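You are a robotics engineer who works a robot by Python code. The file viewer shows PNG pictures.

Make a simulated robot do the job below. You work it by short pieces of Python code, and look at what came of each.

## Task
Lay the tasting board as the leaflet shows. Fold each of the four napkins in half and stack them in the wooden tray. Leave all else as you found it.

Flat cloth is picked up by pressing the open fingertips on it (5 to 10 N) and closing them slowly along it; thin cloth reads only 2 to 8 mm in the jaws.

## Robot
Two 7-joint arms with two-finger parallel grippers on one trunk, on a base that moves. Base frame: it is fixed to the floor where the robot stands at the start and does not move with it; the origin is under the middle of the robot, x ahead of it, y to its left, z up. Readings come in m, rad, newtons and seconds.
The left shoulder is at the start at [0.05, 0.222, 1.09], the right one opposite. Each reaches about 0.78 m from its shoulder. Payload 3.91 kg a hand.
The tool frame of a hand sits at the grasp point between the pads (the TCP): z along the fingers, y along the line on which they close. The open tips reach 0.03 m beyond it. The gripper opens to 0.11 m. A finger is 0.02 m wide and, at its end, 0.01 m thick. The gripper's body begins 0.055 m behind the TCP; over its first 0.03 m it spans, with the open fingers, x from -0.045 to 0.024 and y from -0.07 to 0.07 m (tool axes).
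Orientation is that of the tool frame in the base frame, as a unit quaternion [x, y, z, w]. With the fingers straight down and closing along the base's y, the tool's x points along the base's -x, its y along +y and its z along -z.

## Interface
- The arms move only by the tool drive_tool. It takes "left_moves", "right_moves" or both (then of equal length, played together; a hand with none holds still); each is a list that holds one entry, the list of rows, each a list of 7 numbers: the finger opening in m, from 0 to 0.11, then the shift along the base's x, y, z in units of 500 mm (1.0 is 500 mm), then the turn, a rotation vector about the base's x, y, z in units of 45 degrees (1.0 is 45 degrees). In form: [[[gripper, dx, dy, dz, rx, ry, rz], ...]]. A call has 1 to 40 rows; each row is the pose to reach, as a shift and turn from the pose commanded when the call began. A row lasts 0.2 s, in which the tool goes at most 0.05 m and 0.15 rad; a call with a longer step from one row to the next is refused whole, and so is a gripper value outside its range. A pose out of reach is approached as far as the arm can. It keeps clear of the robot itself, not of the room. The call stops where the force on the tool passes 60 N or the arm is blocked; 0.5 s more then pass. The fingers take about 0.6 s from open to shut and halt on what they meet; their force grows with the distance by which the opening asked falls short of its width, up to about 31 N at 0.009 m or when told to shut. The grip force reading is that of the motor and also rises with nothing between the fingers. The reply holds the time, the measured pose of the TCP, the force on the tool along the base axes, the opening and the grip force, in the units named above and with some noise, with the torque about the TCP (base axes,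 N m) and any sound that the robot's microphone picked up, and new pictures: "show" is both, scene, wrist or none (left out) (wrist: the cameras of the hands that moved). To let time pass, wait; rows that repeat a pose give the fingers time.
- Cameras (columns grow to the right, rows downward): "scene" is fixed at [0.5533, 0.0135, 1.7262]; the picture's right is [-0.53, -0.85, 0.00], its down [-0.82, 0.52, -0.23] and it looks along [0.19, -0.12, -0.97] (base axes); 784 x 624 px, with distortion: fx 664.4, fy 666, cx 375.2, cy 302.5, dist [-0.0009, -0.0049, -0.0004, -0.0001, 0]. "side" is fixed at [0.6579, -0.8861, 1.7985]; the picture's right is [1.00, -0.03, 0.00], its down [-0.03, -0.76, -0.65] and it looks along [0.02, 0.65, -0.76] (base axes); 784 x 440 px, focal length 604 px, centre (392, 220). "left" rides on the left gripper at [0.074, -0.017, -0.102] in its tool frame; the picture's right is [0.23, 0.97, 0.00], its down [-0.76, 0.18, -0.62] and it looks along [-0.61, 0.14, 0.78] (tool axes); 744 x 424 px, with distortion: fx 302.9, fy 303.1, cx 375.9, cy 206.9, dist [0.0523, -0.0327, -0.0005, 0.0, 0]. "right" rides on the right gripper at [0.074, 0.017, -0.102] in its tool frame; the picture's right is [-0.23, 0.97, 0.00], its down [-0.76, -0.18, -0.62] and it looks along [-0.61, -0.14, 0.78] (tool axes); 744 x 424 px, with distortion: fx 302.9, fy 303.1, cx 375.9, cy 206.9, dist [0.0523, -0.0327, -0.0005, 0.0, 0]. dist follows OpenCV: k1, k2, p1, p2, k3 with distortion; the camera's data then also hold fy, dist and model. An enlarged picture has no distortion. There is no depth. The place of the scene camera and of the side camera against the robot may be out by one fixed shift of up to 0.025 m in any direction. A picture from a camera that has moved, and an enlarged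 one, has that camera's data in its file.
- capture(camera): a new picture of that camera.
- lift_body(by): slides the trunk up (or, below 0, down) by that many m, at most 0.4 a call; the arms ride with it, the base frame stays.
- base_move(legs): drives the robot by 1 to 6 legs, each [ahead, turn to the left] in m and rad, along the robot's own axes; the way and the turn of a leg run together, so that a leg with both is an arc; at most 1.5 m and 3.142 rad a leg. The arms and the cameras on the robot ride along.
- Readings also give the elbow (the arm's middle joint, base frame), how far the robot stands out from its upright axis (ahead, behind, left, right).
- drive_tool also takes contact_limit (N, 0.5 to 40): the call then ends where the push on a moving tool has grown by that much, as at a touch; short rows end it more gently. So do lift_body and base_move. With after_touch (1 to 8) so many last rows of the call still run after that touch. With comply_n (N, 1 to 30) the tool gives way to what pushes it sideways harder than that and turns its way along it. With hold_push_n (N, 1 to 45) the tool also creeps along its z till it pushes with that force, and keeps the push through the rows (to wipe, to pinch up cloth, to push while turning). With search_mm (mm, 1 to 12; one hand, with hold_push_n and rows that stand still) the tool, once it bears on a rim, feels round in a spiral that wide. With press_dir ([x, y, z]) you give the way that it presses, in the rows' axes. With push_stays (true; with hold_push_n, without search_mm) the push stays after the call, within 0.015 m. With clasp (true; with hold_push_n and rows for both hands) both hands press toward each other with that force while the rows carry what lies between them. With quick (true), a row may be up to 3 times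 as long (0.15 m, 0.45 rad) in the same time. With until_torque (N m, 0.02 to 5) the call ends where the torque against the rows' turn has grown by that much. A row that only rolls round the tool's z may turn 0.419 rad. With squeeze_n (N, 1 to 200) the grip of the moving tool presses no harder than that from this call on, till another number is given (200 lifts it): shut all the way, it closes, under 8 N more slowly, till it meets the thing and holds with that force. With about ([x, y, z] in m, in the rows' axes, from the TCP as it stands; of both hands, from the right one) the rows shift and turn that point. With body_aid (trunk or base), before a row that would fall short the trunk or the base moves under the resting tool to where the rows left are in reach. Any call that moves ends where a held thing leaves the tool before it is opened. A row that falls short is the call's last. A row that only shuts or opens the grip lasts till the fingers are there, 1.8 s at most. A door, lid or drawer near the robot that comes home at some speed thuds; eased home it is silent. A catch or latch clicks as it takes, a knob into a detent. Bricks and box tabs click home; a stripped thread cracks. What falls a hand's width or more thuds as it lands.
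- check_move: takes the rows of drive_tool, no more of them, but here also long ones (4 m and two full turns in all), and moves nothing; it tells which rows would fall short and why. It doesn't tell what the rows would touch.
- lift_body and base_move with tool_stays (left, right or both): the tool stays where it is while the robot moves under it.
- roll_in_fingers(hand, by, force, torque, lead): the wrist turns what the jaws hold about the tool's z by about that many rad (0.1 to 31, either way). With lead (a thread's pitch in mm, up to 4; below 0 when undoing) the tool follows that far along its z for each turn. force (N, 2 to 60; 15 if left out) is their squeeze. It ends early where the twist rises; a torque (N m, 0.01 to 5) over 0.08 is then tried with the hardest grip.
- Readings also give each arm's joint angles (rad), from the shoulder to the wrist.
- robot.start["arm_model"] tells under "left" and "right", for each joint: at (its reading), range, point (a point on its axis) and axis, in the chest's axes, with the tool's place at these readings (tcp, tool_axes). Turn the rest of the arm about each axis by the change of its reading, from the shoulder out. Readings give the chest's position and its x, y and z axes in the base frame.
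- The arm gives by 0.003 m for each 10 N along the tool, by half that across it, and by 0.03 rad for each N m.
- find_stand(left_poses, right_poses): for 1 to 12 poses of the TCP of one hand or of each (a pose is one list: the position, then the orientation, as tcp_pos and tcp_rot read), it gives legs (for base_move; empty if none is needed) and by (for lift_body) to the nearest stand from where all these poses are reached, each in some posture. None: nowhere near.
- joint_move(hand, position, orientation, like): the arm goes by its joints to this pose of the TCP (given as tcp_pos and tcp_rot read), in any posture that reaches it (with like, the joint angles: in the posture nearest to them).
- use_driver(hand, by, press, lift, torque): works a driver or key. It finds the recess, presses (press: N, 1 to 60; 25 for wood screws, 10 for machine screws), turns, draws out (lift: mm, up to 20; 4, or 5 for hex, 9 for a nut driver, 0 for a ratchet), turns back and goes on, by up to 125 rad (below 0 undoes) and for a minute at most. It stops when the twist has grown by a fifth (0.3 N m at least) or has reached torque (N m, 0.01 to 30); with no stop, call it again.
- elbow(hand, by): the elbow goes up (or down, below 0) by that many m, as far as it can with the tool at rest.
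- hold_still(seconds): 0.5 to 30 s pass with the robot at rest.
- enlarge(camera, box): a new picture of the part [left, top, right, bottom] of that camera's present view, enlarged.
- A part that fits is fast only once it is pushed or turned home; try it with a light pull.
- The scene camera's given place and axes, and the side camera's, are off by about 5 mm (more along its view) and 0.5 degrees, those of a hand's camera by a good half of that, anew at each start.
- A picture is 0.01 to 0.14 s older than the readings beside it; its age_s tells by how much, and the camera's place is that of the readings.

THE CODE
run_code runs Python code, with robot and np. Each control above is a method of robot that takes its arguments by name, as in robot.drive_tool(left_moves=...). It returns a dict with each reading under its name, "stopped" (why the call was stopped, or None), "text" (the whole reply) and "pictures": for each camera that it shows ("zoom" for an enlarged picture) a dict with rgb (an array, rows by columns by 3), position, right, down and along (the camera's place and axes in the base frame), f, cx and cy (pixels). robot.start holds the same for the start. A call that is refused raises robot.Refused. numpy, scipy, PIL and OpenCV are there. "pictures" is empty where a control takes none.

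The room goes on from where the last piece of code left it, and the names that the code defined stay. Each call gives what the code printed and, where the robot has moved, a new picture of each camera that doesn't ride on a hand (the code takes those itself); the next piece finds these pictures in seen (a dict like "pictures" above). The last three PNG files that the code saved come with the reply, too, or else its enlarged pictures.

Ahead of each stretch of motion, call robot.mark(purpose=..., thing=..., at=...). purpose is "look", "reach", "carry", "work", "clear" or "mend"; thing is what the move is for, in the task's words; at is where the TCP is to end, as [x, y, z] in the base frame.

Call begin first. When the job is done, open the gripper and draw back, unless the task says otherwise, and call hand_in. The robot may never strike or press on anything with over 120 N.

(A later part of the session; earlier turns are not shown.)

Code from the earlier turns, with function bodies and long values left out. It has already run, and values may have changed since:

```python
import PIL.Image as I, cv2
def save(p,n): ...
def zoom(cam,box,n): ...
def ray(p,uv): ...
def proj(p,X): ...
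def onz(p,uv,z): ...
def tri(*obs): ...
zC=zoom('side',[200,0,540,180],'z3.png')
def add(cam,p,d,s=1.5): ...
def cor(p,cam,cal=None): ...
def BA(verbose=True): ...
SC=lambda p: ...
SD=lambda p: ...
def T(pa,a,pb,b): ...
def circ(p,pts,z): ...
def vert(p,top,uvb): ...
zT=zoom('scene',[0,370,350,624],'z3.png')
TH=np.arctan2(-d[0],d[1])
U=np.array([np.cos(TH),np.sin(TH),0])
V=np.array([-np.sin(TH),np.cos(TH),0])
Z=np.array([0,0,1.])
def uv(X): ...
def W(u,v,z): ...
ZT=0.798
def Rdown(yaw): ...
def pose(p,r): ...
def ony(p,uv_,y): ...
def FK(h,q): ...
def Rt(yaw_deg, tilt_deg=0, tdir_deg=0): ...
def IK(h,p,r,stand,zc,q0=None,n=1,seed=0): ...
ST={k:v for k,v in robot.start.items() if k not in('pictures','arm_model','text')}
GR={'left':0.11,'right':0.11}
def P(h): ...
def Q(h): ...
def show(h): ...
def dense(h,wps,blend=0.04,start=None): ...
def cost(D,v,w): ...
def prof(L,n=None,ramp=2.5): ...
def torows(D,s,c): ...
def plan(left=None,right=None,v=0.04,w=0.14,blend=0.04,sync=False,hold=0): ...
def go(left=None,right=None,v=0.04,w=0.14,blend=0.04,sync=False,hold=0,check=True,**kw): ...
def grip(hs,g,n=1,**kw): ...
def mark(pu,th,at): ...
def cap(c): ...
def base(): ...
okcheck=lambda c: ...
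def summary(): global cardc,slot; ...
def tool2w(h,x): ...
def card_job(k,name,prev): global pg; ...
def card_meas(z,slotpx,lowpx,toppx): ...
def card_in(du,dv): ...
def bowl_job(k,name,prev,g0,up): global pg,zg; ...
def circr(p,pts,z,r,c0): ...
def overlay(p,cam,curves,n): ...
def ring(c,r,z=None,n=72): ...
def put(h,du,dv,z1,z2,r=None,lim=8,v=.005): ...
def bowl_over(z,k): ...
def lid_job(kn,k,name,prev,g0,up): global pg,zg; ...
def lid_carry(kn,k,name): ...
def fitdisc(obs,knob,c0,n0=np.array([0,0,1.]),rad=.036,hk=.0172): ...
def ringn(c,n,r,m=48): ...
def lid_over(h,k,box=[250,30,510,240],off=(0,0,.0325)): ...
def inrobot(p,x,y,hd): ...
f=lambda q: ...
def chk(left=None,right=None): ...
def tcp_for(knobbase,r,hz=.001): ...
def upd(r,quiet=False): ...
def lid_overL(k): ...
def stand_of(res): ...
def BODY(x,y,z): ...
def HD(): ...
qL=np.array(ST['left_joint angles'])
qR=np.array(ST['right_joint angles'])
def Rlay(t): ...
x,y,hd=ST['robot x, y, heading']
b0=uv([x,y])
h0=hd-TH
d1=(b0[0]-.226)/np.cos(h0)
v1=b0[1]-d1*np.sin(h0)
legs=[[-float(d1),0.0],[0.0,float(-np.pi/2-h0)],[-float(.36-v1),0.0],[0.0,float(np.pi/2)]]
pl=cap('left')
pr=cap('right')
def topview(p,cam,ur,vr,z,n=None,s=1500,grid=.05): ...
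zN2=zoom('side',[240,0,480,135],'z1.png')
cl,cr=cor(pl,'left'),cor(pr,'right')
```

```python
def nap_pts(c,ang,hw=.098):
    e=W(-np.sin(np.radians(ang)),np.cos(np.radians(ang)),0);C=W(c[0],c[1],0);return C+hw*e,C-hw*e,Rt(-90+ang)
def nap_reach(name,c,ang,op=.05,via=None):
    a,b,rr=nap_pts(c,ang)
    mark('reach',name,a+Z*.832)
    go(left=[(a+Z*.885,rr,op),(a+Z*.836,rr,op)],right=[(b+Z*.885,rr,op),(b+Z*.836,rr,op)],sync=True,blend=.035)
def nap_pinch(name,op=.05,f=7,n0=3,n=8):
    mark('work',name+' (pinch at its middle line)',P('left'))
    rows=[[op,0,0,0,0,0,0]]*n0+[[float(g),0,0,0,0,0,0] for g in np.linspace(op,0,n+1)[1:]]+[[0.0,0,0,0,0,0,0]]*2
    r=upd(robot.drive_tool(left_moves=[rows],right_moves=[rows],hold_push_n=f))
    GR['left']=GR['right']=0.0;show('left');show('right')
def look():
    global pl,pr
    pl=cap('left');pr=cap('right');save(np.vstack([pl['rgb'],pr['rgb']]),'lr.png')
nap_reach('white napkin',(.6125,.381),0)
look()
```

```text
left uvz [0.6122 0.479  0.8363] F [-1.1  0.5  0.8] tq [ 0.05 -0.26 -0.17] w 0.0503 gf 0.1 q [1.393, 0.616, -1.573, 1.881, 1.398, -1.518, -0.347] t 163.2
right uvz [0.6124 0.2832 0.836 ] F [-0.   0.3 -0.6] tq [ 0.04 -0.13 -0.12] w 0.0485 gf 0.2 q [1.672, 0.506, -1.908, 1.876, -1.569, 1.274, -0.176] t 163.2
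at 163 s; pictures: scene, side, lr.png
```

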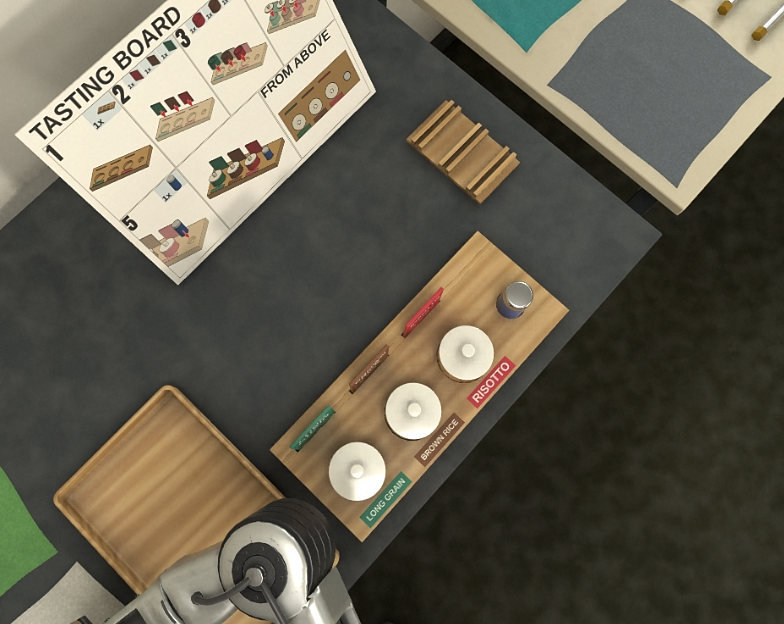

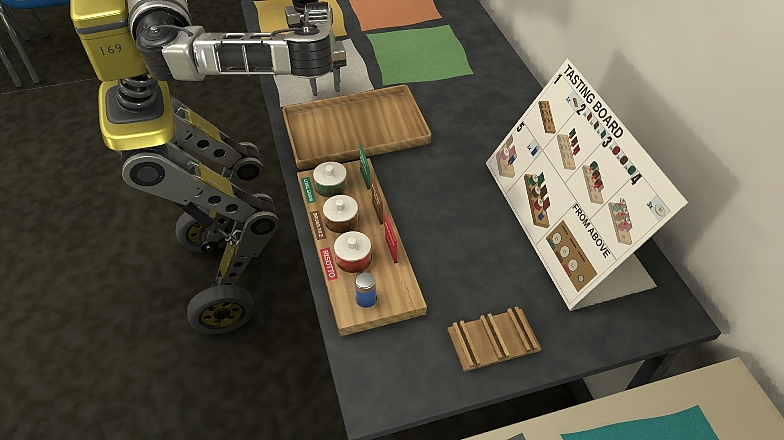

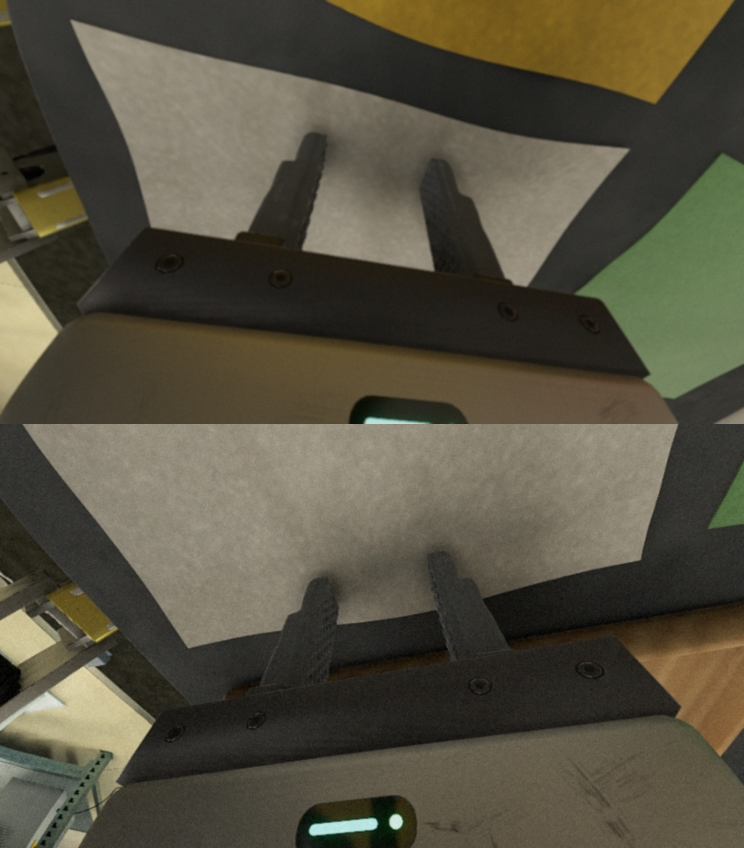

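```python
cl=cor(pl,'left');print('white NL',uv(onz(cl,(72,19),ZT+.001)),'FL',uv(onz(cl,(629,149),ZT+.001)),'yellow FR',uv(onz(cl,(656,103),ZT+.001)))
nap_pinch('white napkin',n0=4)
look()
```

```text
white NL [0.4825 0.5128 0.799 ] FL [0.7344 0.5132 0.799 ] yellow FR [0.7297 0.5359 0.799 ]
NOTE: ['stopped in row 11 (right hand): the held thing left the tool; the commanded pose is now the measured one']
left uvz [0.6122 0.4792 0.8312] F [-0.9  0.4  3.4] tq [ 0.09 -0.23 -0.19] w 0.0059 gf 0.1 q [1.381, 0.618, -1.574, 1.88, 1.384, -1.508, -0.351] t 166.4
right uvz [0.6117 0.2837 0.8314] F [-1.7 -2.7  1.7] tq [ 0.22 -0.   -0.11] w 0.0056 gf 0.4 q [1.662, 0.503, -1.911, 1.874, -1.581, 1.269, -0.169] t 166.4
at 166 s; pictures: scene, side, lr.png
```

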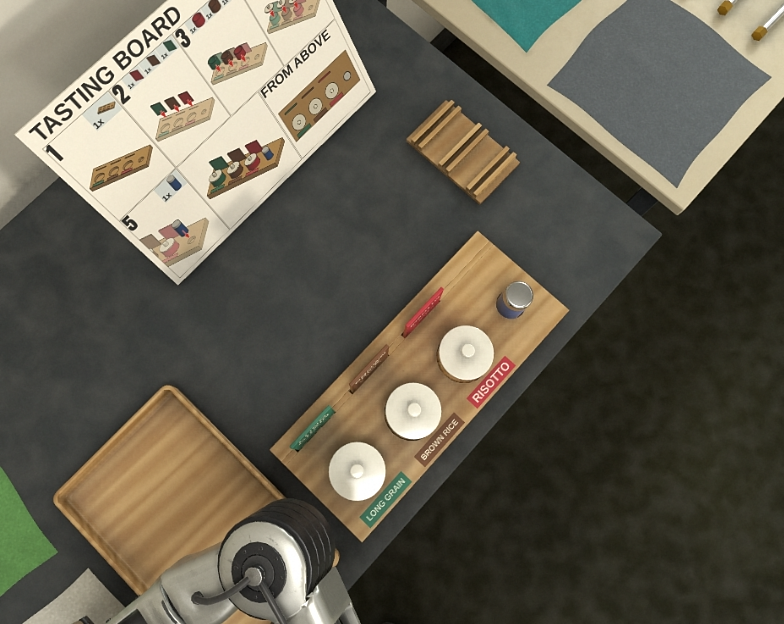

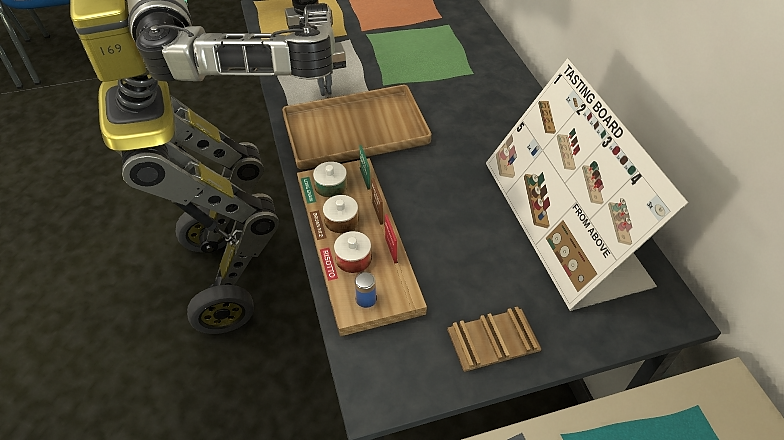

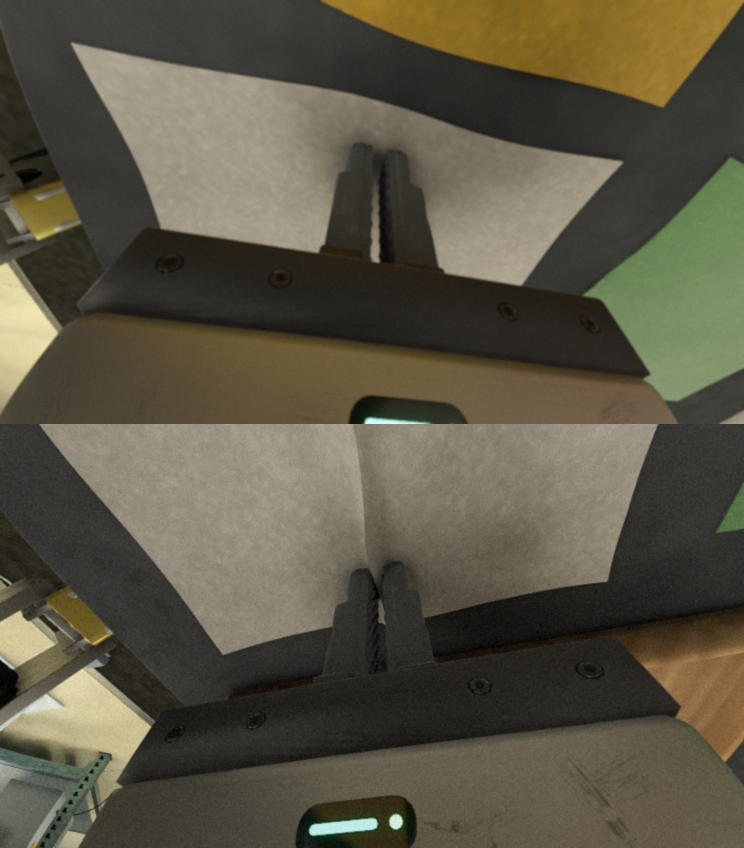

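```python
cl,cr=cor(pl,'left'),cor(pr,'right')
print('NL',uv(onz(cl,(71,42),ZT+.001)),'FL',uv(onz(cl,(623,160),ZT+.001)),'NR',uv(onz(cr,(223,230),ZT+.001)),'FR',uv(onz(cr,(607,157),ZT+.001)))
zoom('left',[300,80,460,200],'z1.png');zoom('right',[300,90,460,210],'z2.png');_=zoom('side',[270,40,390,110],'z3.png')
```

```text
NL [0.4842 0.5059 0.799 ] FL [0.7312 0.5086 0.799 ] NR [0.5067 0.2565 0.799 ] FR [0.7223 0.2576 0.799 ]
at 166 s; pictures: z1.png, z2.png, z3.png
```

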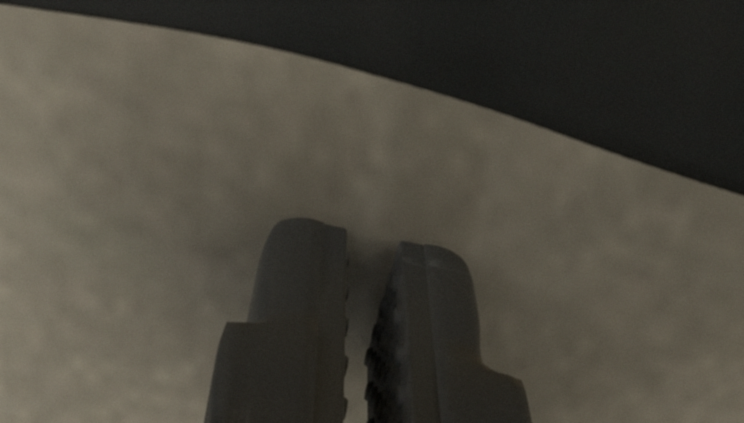

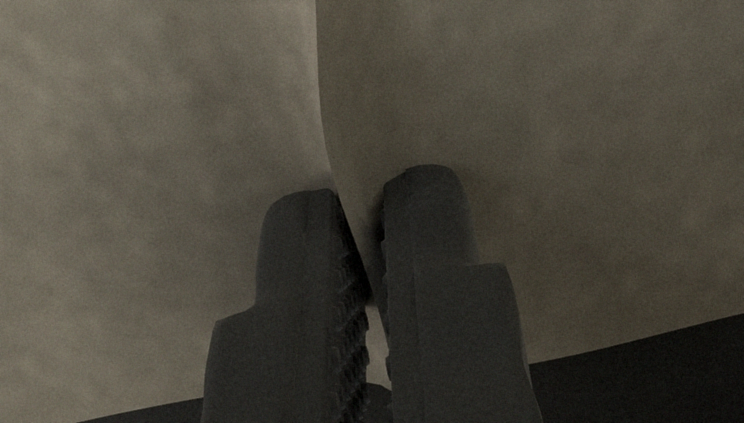

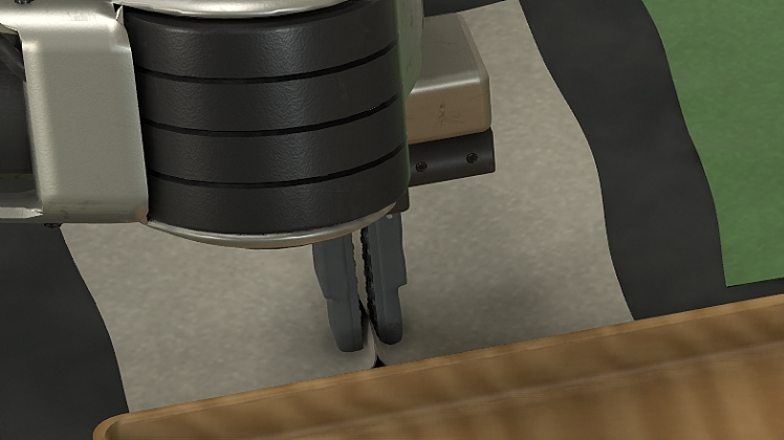

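```python
mark('mend','white napkin (left pinch)',P('left'))
f=lambda g,dz:[g,0,0,dz/.5,0,0,0]
r=upd(robot.drive_tool(left_moves=[[f(.006,.004),f(.03,.004),f(.05,.004),f(.05,.002)]],right_moves=[[f(0,0)]*4]));show('left');show('right')
r=upd(robot.drive_tool(left_moves=[[f(.05,0)]*8],hold_push_n=9,push_stays=True));show('left');print(r['text'])
```

```text
left uvz [0.6118 0.4794 0.8327] F [-1.2 -0.5  0.2] tq [ 0.12 -0.22 -0.21] w 0.05 gf 0.0 q [1.382, 0.62, -1.573, 1.883, 1.386, -1.511, -0.347] t 167.7
right uvz [0.6121 0.2835 0.8314] F [-0.9 -0.9  1.1] tq [ 0.19 -0.03 -0.08] w 0.0019 gf 30.5 q [1.662, 0.503, -1.911, 1.874, -1.583, 1.269, -0.169] t 167.7
left uvz [0.6124 0.4786 0.8311] F [-3.6  2.5  9.3] tq [-0.03 -0.29 -0.22] w 0.05 gf 0.5 q [1.377, 0.613, -1.573, 1.874, 1.384, -1.511, -0.353] t 169.5
time_s: 169.5
left_tcp_pos: [0.4739, 0.616, 0.8311]
left_tcp_rot: [0.614, 0.789, 0.001, 0.0]
left_contact_force: [-4.1, 1.5, 9.3]
left_mean force: [-3.46, 0.72, 8.38]
left_still pressing with: 9
left_ft_torque: [0.04, -0.29, -0.22]
left_grip_width: 0.05
left_gripper_force: 0.5
left_joint angles: [1.377, 0.613, -1.573, 1.874, 1.384, -1.511, -0.353]
left_elbow: [0.296, 0.842, 1.042]
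right_tcp_pos: [0.5221, 0.427, 0.8314]
right_tcp_rot: [0.612, 0.791, -0.001, 0.001]
right_contact_force: [0.8, -0.4, 2.5]
right_mean force: [0.78, -0.03, 1.81]
right_ft_torque: [0.13, 0.09, -0.05]
right_grip_width: 0.0019
right_gripper_force: 30.9
right_joint angles: [1.662, 0.503, -1.911, 1.874, -1.583, 1.269, -0.169]
right_elbow: [0.526, 0.153, 1.108]
left joints allow a turn about the tool's z of: [2.618, -3.491]
trunk travel left (down, up): [-0.333, 0.15]
robot x, y, heading: [0.1171, 0.3946, 0.299]
stands out: [0.46, 0.29, 0.43, 0.41]
chest position: [0.1181, 0.3934, 1.0907]
chest axes: [[0.9566, 0.2914, 0.0007], [-0.2914, 0.9566, 0.0], [-0.0007, -0.0002, 1.0]]
stops so far: 1
at 170 s; pictures: scene, side
```

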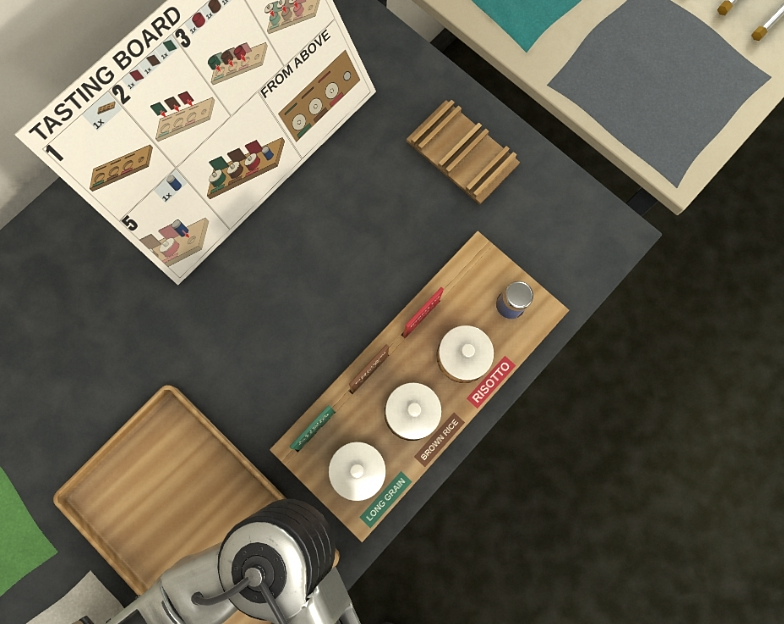

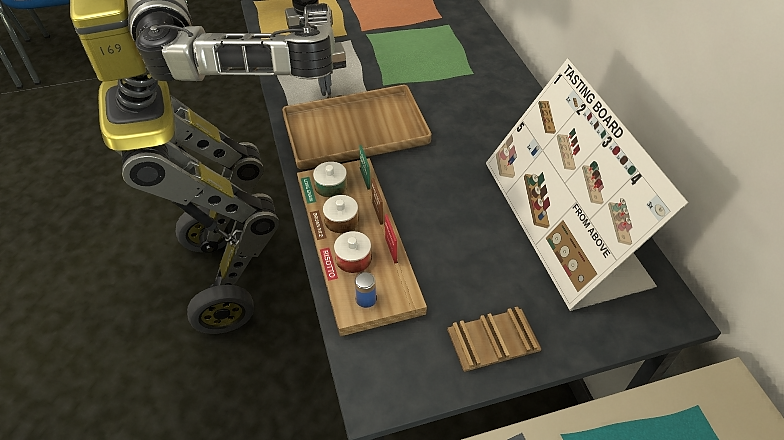

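```python
rows=[f(float(g),0) for g in np.linspace(.05,0,11)[1:]]+[f(0,0)]*2
r=upd(robot.drive_tool(left_moves=[rows],hold_push_n=9));show('left');show('right');look()
```

```text
left uvz [0.6124 0.4785 0.8311] F [-1.4  1.3  7.7] tq [-0.02 -0.28 -0.2 ] w 0.0019 gf 30.5 q [1.375, 0.614, -1.571, 1.88, 1.377, -1.511, -0.347] t 174.1
right uvz [0.612  0.2834 0.8314] F [ 1.2 -1.4  1.4] tq [ 0.25  0.09 -0.16] w 0.0019 gf 30.9 q [1.662, 0.503, -1.911, 1.874, -1.583, 1.269, -0.169] t 174.1
at 174 s; pictures: scene, side, lr.png
```

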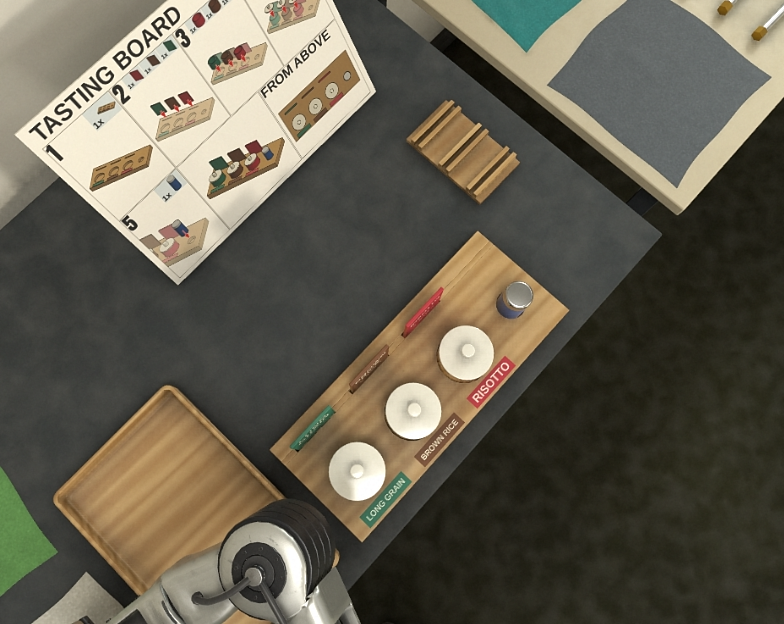

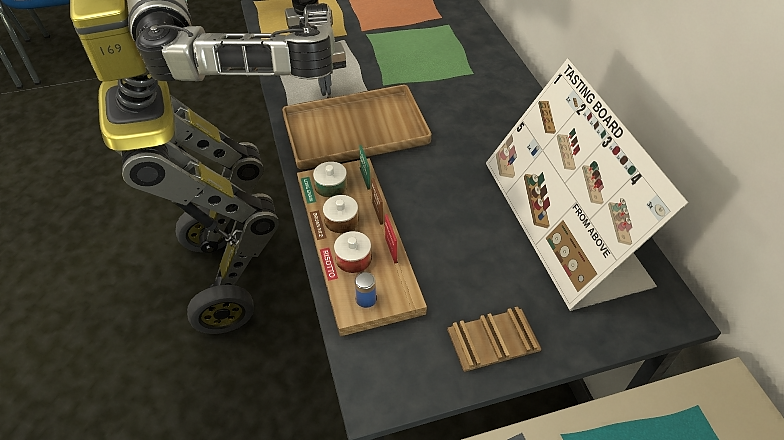

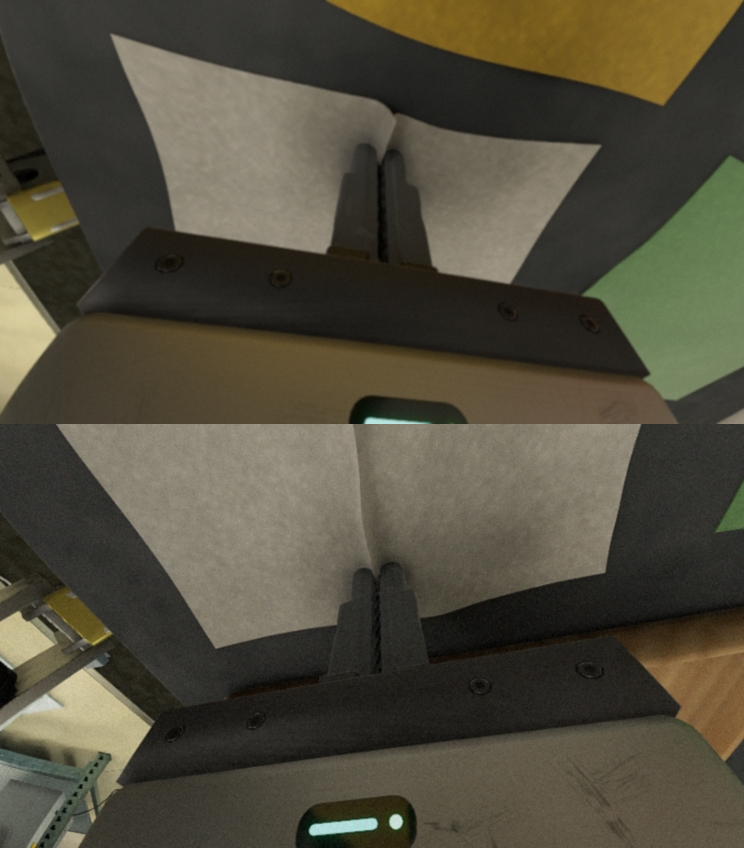

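```python
TIP=.032
def frame_now():
    a,b=tool2w('left',[0,0,TIP]),tool2w('right',[0,0,TIP]);d=uv(a-b);ang=np.degrees(np.arctan2(-d[0],d[1]))
    zt=uv(Q('left').apply([0,0,1.]));t=np.degrees(np.arctan2(zt[0]*np.cos(np.radians(ang))+zt[1]*np.sin(np.radians(ang)),-zt[2]))
    return np.r_[uv((a+b)/2),ang,t,GR['left'],np.linalg.norm(d[:2])/2]
def fpose(k):
    rr=Rt(-90+k[3],k[4],k[3]);e=W(-np.sin(np.radians(k[3])),np.cos(np.radians(k[3])),0);c=W(*k[:3])-rr.apply([0,0,TIP])
    return {'left':(c+k[6]*e,rr),'right':(c-k[6]*e,rr)}
def two_plan(keys,v=.03,w=.12,blend=.03,hold=0):
    K=[frame_now()]
    for k in keys: K.append(np.array([K[-1][i] if i>=len(k) or k[i] is None else k[i] for i in range(7)],float))
    K=np.array(K);out=[K[0]]
    for i in range(1,len(K)-1):
        b=blend[i-1] if np.ndim(blend) else blend
        la=max(np.linalg.norm(K[i,:3]-K[i-1,:3]),1e-9);lb=max(np.linalg.norm(K[i+1,:3]-K[i,:3]),1e-9)
        A=K[i]+(K[i-1]-K[i])*min(.5,b/la);B=K[i]+(K[i+1]-K[i])*min(.5,b/lb)
        out+=list(np.linspace(out[-1],A,15)[1:]);out+=[(1-t)**2*A+2*t*(1-t)*K[i]+t*t*B for t in np.linspace(0,1,15)[1:]]
    out+=list(np.linspace(out[-1],K[-1],15)[1:]);ps=[fpose(k) for k in out];Ds={}
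    for h in('left','right'):
        D_=np.array([np.r_[p[h][0]-P(h),(p[h][1]*Q(h).inv()).as_rotvec(),k[5]] for p,k in zip(ps,out)]);D_[0,:6]=0;Ds[h]=D_
    c=np.maximum(cost(Ds['left'],v,w),cost(Ds['right'],v,w));s=prof(c.sum())
    rows={h:torows(Ds[h],s,c) for h in Ds}
    return {h+'_moves':[r+[r[-1]]*hold] for h,r in rows.items()}
def two(keys,v=.03,w=.12,blend=.03,hold=0,**kw):
    mv=two_plan(keys,v,w,blend,hold);c=robot.check_move(**mv)
    if not okcheck(c): raise RuntimeError(c['text'])
    r=upd(robot.drive_tool(**mv,**kw))
    for h in('left','right'): GR[h]=mv[h+'_moves'][0][-1][0];show(h)
    print('frame',frame_now());return r
def preturn(c,ang,hd_after,base_after=None):
    # frame place now that becomes (c,ang) once the base has gone to base_after with heading hd_after
    b=uv(ST['chest position'])[:2];ba=b if base_after is None else np.array(base_after);d=np.radians(HD()-hd_after)
    M=np.array([[np.cos(d),-np.sin(d)],[np.sin(d),np.cos(d)]]);return b+M@(np.array(c)-ba),ang+np.degrees(d)
GR['left']=GR['right']=0.0
k0=frame_now();print(k0)
HT=-36.
c,a=preturn((.652,.085),-90,HT);print(c,a)
mark('work','white napkin (lift so that it folds in half)',fpose([c[0],c[1],.955,a,5,0,k0[6]])['left'][0])
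r=two([(k0[0],k0[1],.925),(c[0],c[1],.955,a,5)],v=.025,blend=.04)
look()
```

```text
[ 0.6122  0.3809  0.7993 -0.173   0.3415  0.      0.0976]
[0.7221 0.4184] -51.28924915432123
left uvz [0.7969 0.4817 0.9822] F [-4.   0.7  1.6] tq [-0.1  -0.58 -0.28] w 0.0019 gf 31.4 q [1.656, 0.234, -1.414, 0.881, 1.548, -1.682, -1.861] t 177.5
right uvz [0.6452 0.3597 0.9866] F [-1.5  0.2 -1.4] tq [ 0.05 -0.25 -0.2 ] w 0.0019 gf 31.0 q [1.965, 0.22, -1.78, 1.567, -1.253, 1.513, 0.658] t 177.5
frame [  0.7227   0.4186   0.9525 -51.1385   4.714    0.       0.0973]
at 178 s; pictures: scene, side, lr.png
```

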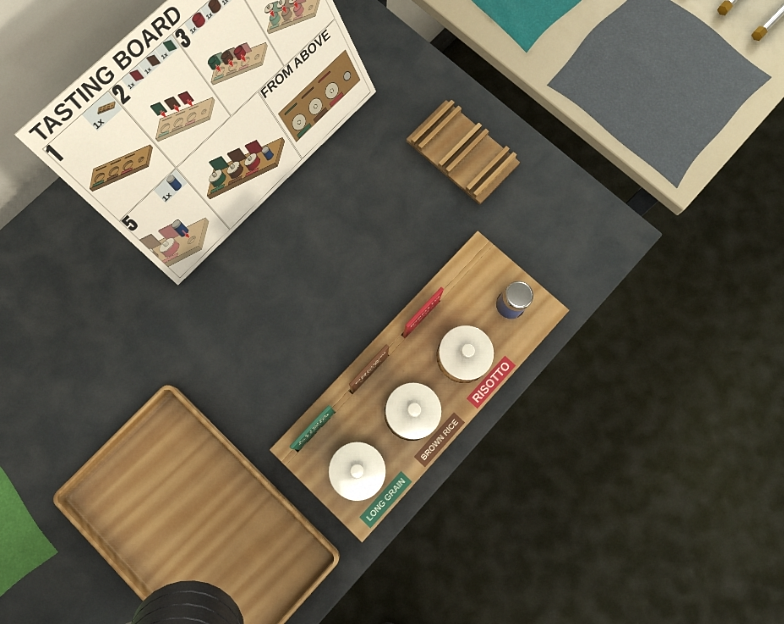

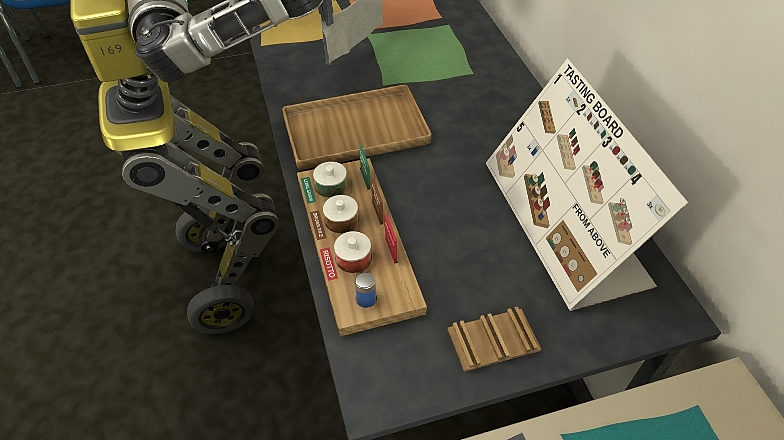

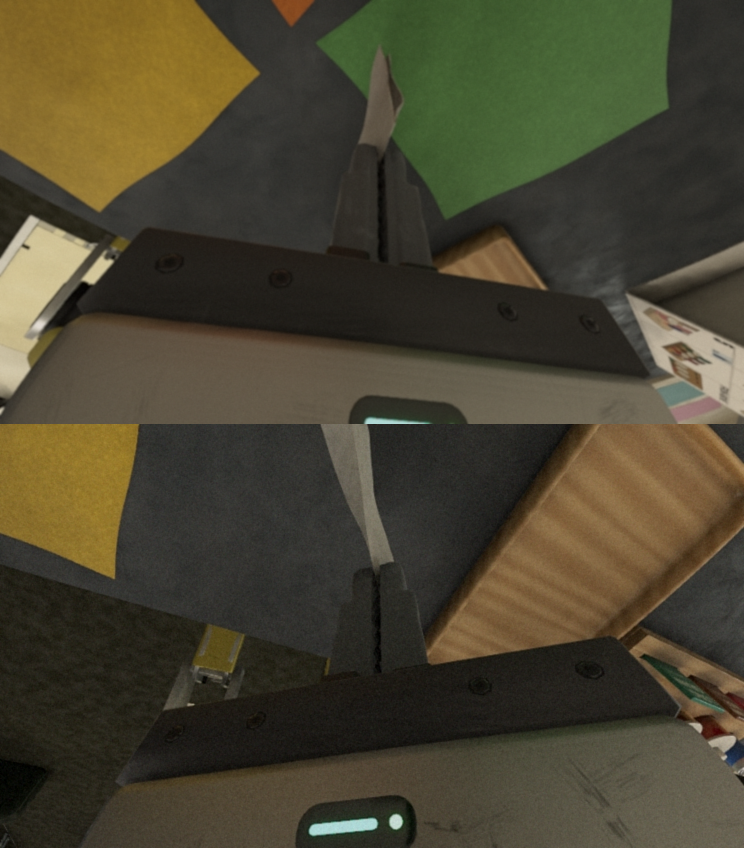

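```python
cl,cr=cor(pl,'left'),cor(pr,'right')
print('yellow FR',uv(onz(cl,(260,72),ZT+.001)),'NR',uv(onz(cl,(101,212),ZT+.001)),uv(onz(cr,(115,154),ZT+.001)))
mark('carry','white napkin to the tray',W(.75,.08,.985))
r=upd(robot.base_move(legs=[[0.0,float(np.radians(HT-HD()))]]));base();print(frame_now())
look();zh=zoom('side',[270,40,450,180],'z1.png')
```

```text
yellow FR [0.7308 0.5363 0.799 ] NR [0.4805 0.5507 0.799 ] [0.4782 0.5512 0.799 ]
base uv [0.2099 0.3496 0.    ] head -36.47956234126955 chest [0.1186, 0.3935, 1.0898] [0.66, 0.29, 0.34, 0.33]
[  0.6522   0.0855   0.9523 -89.8139   4.7064   0.       0.0972]
at 182 s; pictures: scene, side, lr.png, z1.png
```

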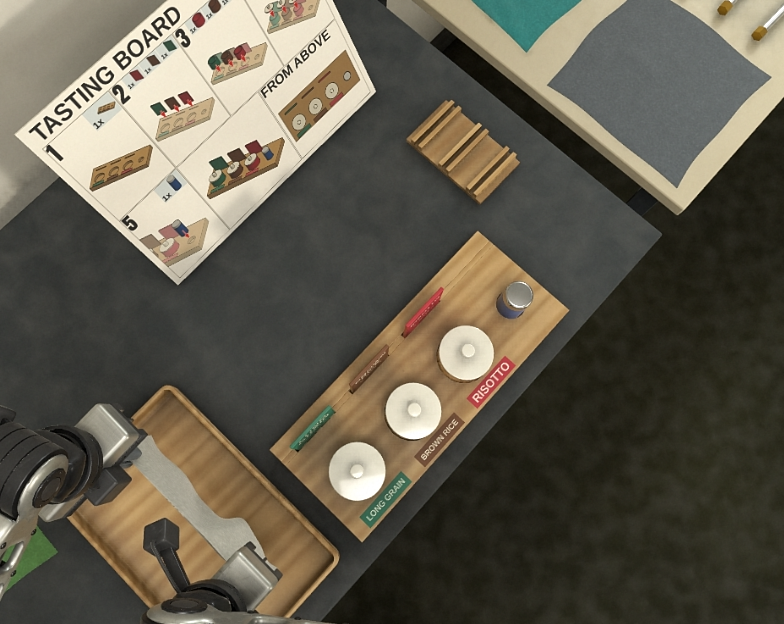

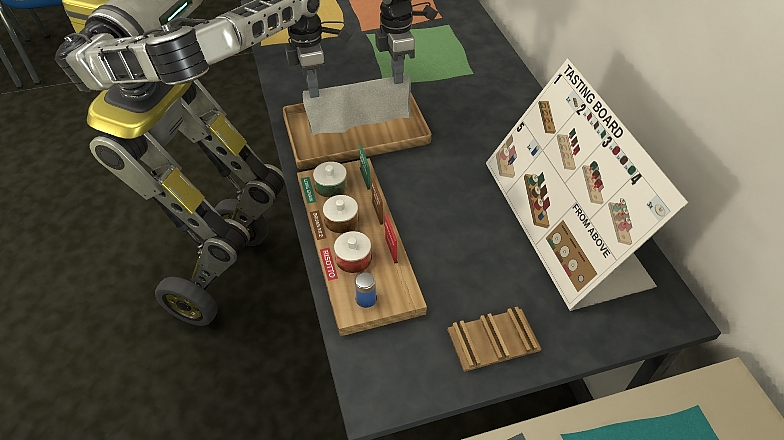

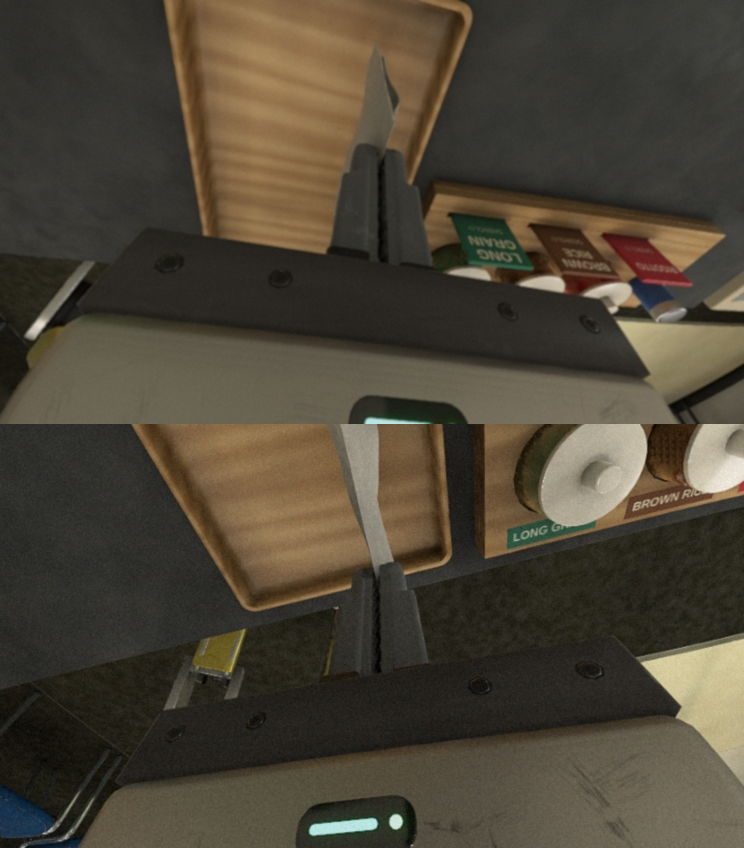

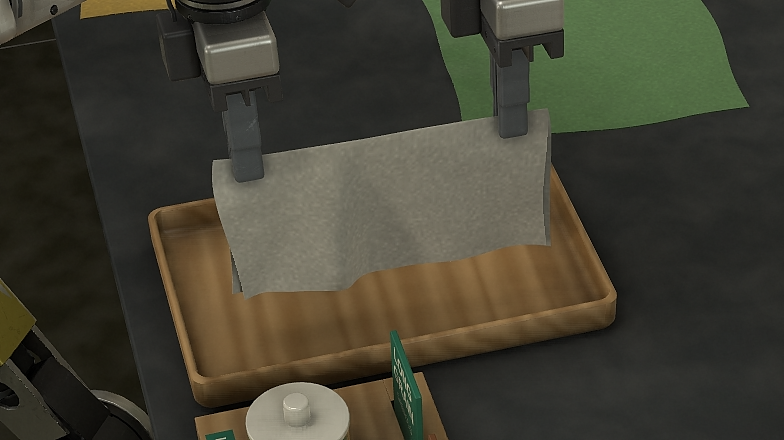

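```python
def onv(p,q,v):
    o,d=ray(p,q);return uv(o+d*(v-o@V)/(d@V))
s_=SD(zh)
for n,q in (('botN',(245,297)),('botMid',(400,268)),('botF',(549,244)),('topN',(213,160)),('topF',(548,110)),('tipR',(248,180))): print(n,onv(s_,q,.08))
print('rim',onv(SD(zC),(330,225),.2205),onv(SD(zC),(330,219),.226),'floor',onv(SD(zC),(330,239),.22))
zt_=zoom('side',[275,85,345,125],'z1.png')
a=cap('scene');X,e=tri((s_,(549,244)),(cor(pl,'left'),(376,45)));print('far bottom corner',uv(X),e)
```

```text
botN [0.5403 0.08   0.8455]
botMid [0.6602 0.08   0.8448]
botF [0.7792 0.08   0.8403]
topN [0.5305 0.08   0.9744]
topF [0.7754 0.08   0.9662]
tipR [0.5531 0.08   0.9521]
rim [0.6446 0.2205 0.8247] [0.6462 0.226  0.8285] floor [0.6433 0.22   0.8058]
far bottom corner [0.7805 0.0844 0.8365] [0.0002, 0.0002]
at 182 s; pictures: z1.png
```

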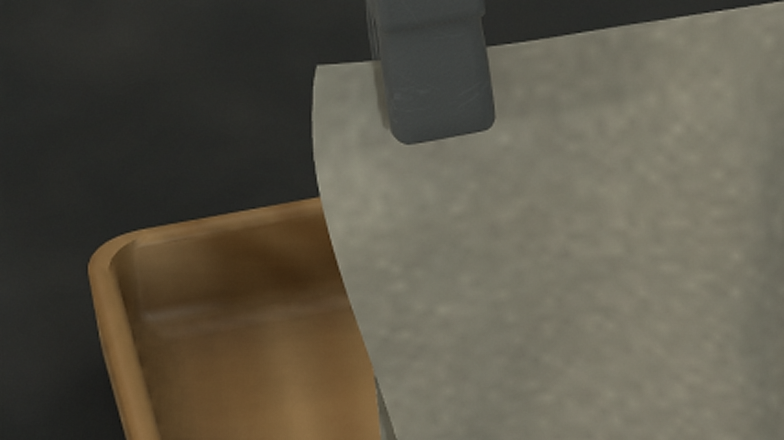

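```python
def lay(name,zf,L=.112,v0=.047,uc=.651):
    keys=[(uc,v0-.002,zf+L+.012,-90,5),(uc,v0+.024,zf+L-.016,-90,9),(uc,v0+.06,zf+L-.047,-90,17),(uc,v0+.094,zf+L-.079,-90,26),(uc,v0+L+.004,zf+.013,-90,32)]
    mark('carry',name+' (lay it in the tray)',fpose(list(keys[-1])+[0,.097])['left'][0])
    return two(keys,v=.016,w=.08,blend=[.012,.015,.02,.015])
r=lay('white napkin',.805)
look();zh=zoom('side',[270,60,450,180],'z1.png')
```

```text
left uvz [0.7479 0.1794 0.8457] F [-2.6 -0.5  1.3] tq [ 0.11 -0.37 -0.04] w 0.0019 gf 31.2 q [1.208, 0.862, -1.332, 1.618, 1.464, -0.995, -1.82] t 185.5
right uvz [0.5536 0.1798 0.8453] F [-0.7 -0.4 -0.4] tq [ 0.15 -0.37 -0.09] w 0.0019 gf 30.9 q [1.761, -0.307, -2.021, 1.473, -1.585, 1.588, 1.108] t 185.5
frame [  0.6508   0.1627   0.8183 -90.1204  31.9474   0.       0.0972]
at 185 s; pictures: scene, side, lr.png, z1.png
```

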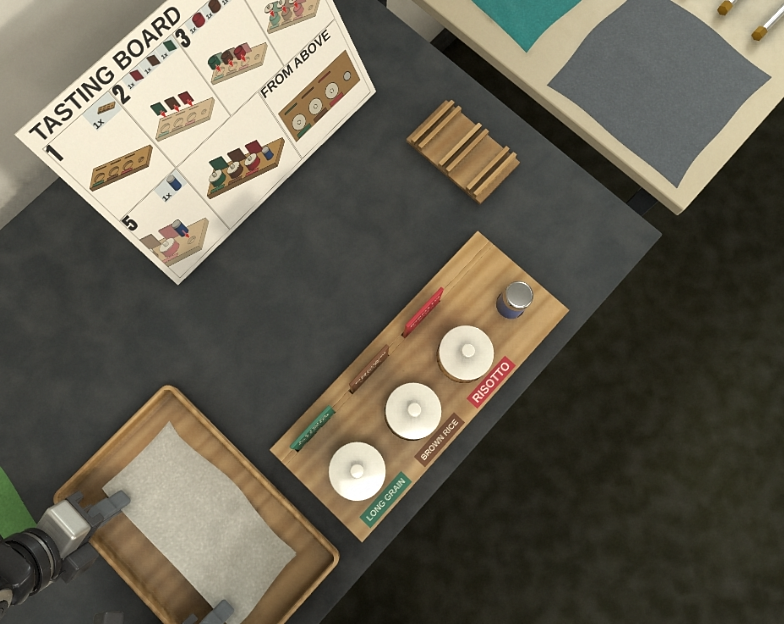

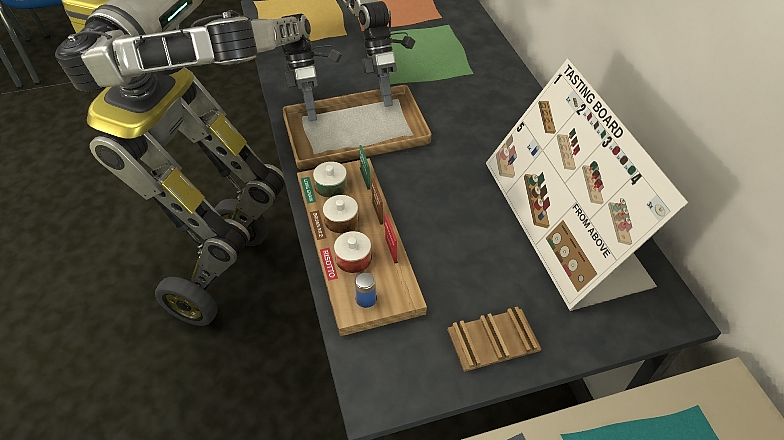

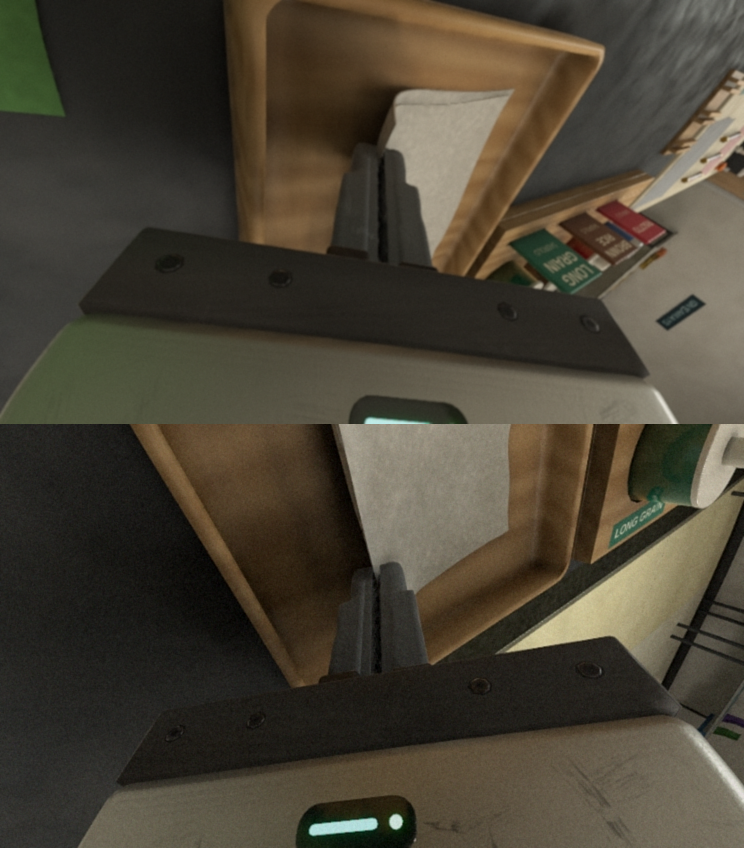

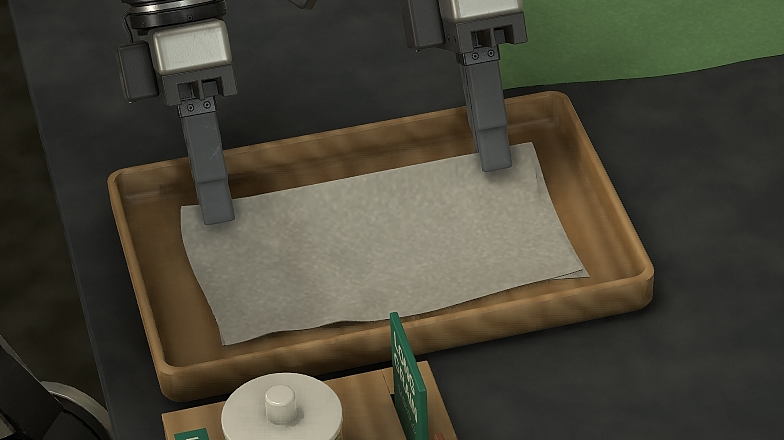

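```python
def release(name,nxt):
    k=frame_now();mark('clear',name,fpose(nxt)['left'][0])
    mv=two_plan([(k[0],k[1]+.001,k[2]+.002,-90,32,.016)],hold=1);r=upd(robot.drive_tool(**mv));GR['left']=GR['right']=.016
    return two([(k[0],k[1]+.024,k[2]+.014,-90,28,.02),(k[0],k[1]+.028,k[2]+.06,-90,16,.03),nxt],v=.03,w=.13,blend=[.012,.03])
r=release('white napkin',(.645,.12,.94,-42,0,.05,.098))
look();zh=zoom('side',[270,60,450,180],'z1.png')
```

```text
left uvz [0.7105 0.193  0.9727] F [-1.2  1.8  1.5] tq [-0.19 -0.28 -0.29] w 0.0507 gf 0.0 q [1.606, 0.607, -1.381, 1.511, 1.583, -1.778, -0.759] t 189.5
right uvz [0.5793 0.0478 0.9725] F [-1.6  0.3 -1.3] tq [-0.09 -0.18 -0.22] w 0.0511 gf 0.1 q [1.799, 0.265, -1.655, 1.407, -1.351, 1.583, -0.333] t 189.5
frame [  0.6449   0.1204   0.9406 -42.1085   0.1572   0.05     0.0979]
at 190 s; pictures: scene, side, lr.png, z1.png
```

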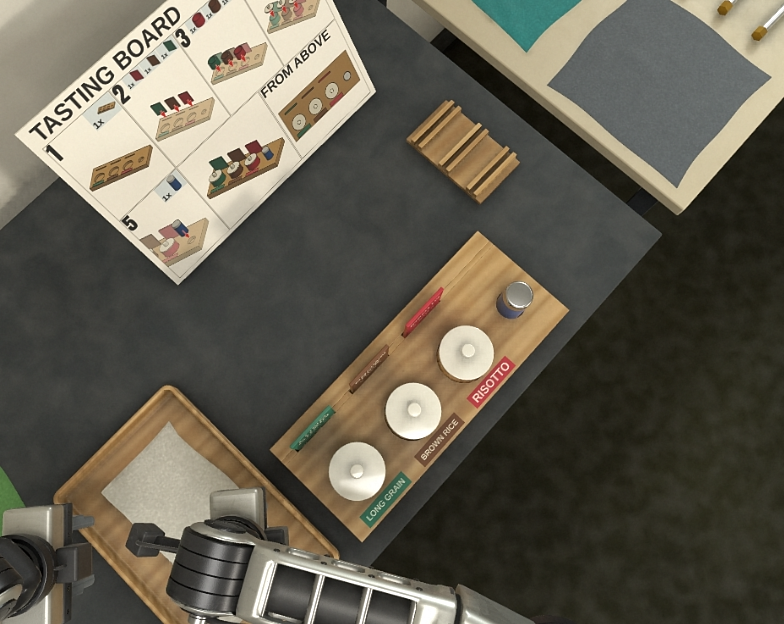

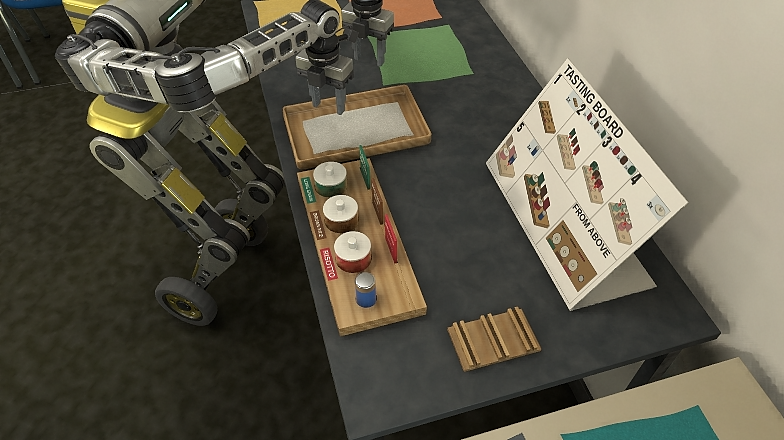

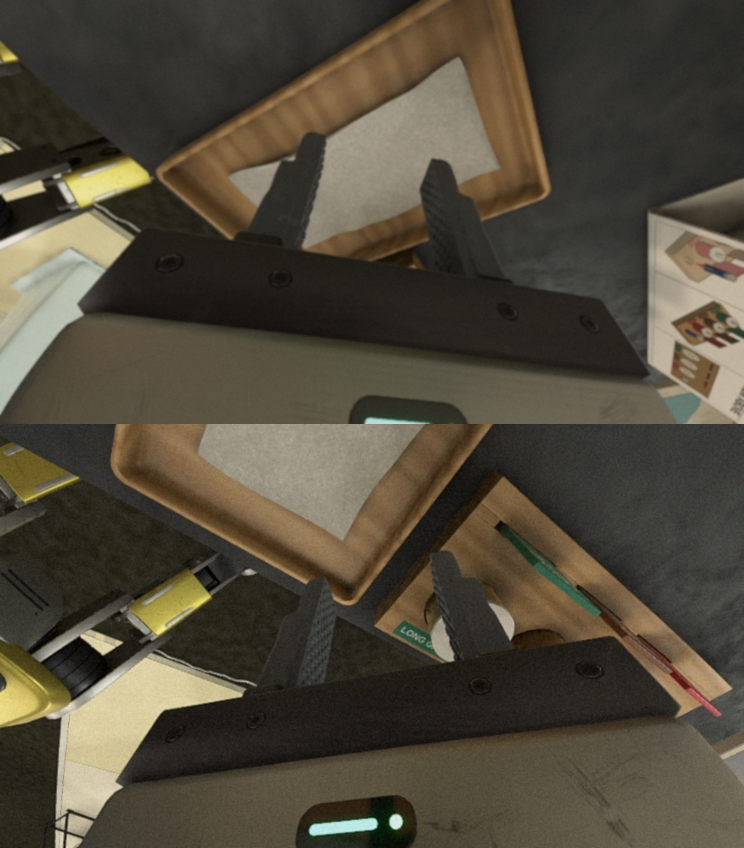

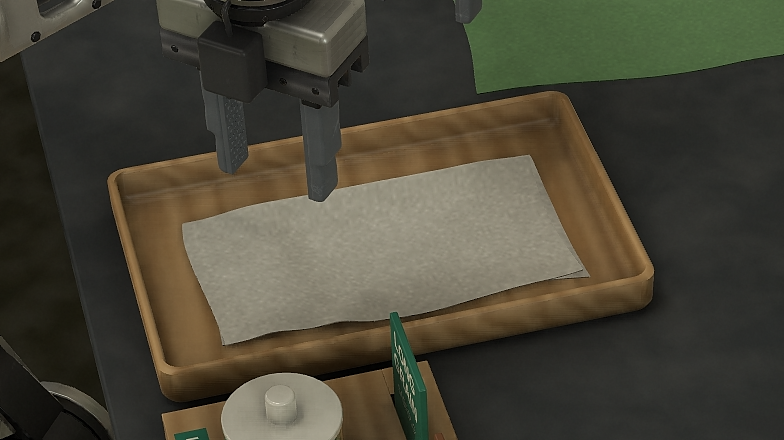

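```python
topview(zh,'side',(.46,.85),(-.02,.26),.807,'z1.png')
mark('reach','green napkin',W(.908,.481,.832))
TURN=float(np.radians(-HD()));ARC=.112
r=upd(robot.base_move(legs=[[ARC,TURN]]));base();print(frame_now())
look()
```

```text
base uv [0.316  0.3175 0.    ] head 0.24703232661622163 chest [0.2279, 0.3865, 1.0897] [0.55, 0.29, 0.44, 0.34]
[ 0.8023  0.3872  0.9402 -5.699   0.1617  0.05    0.0979]
at 192 s; pictures: scene, side, z1.png, lr.png
```

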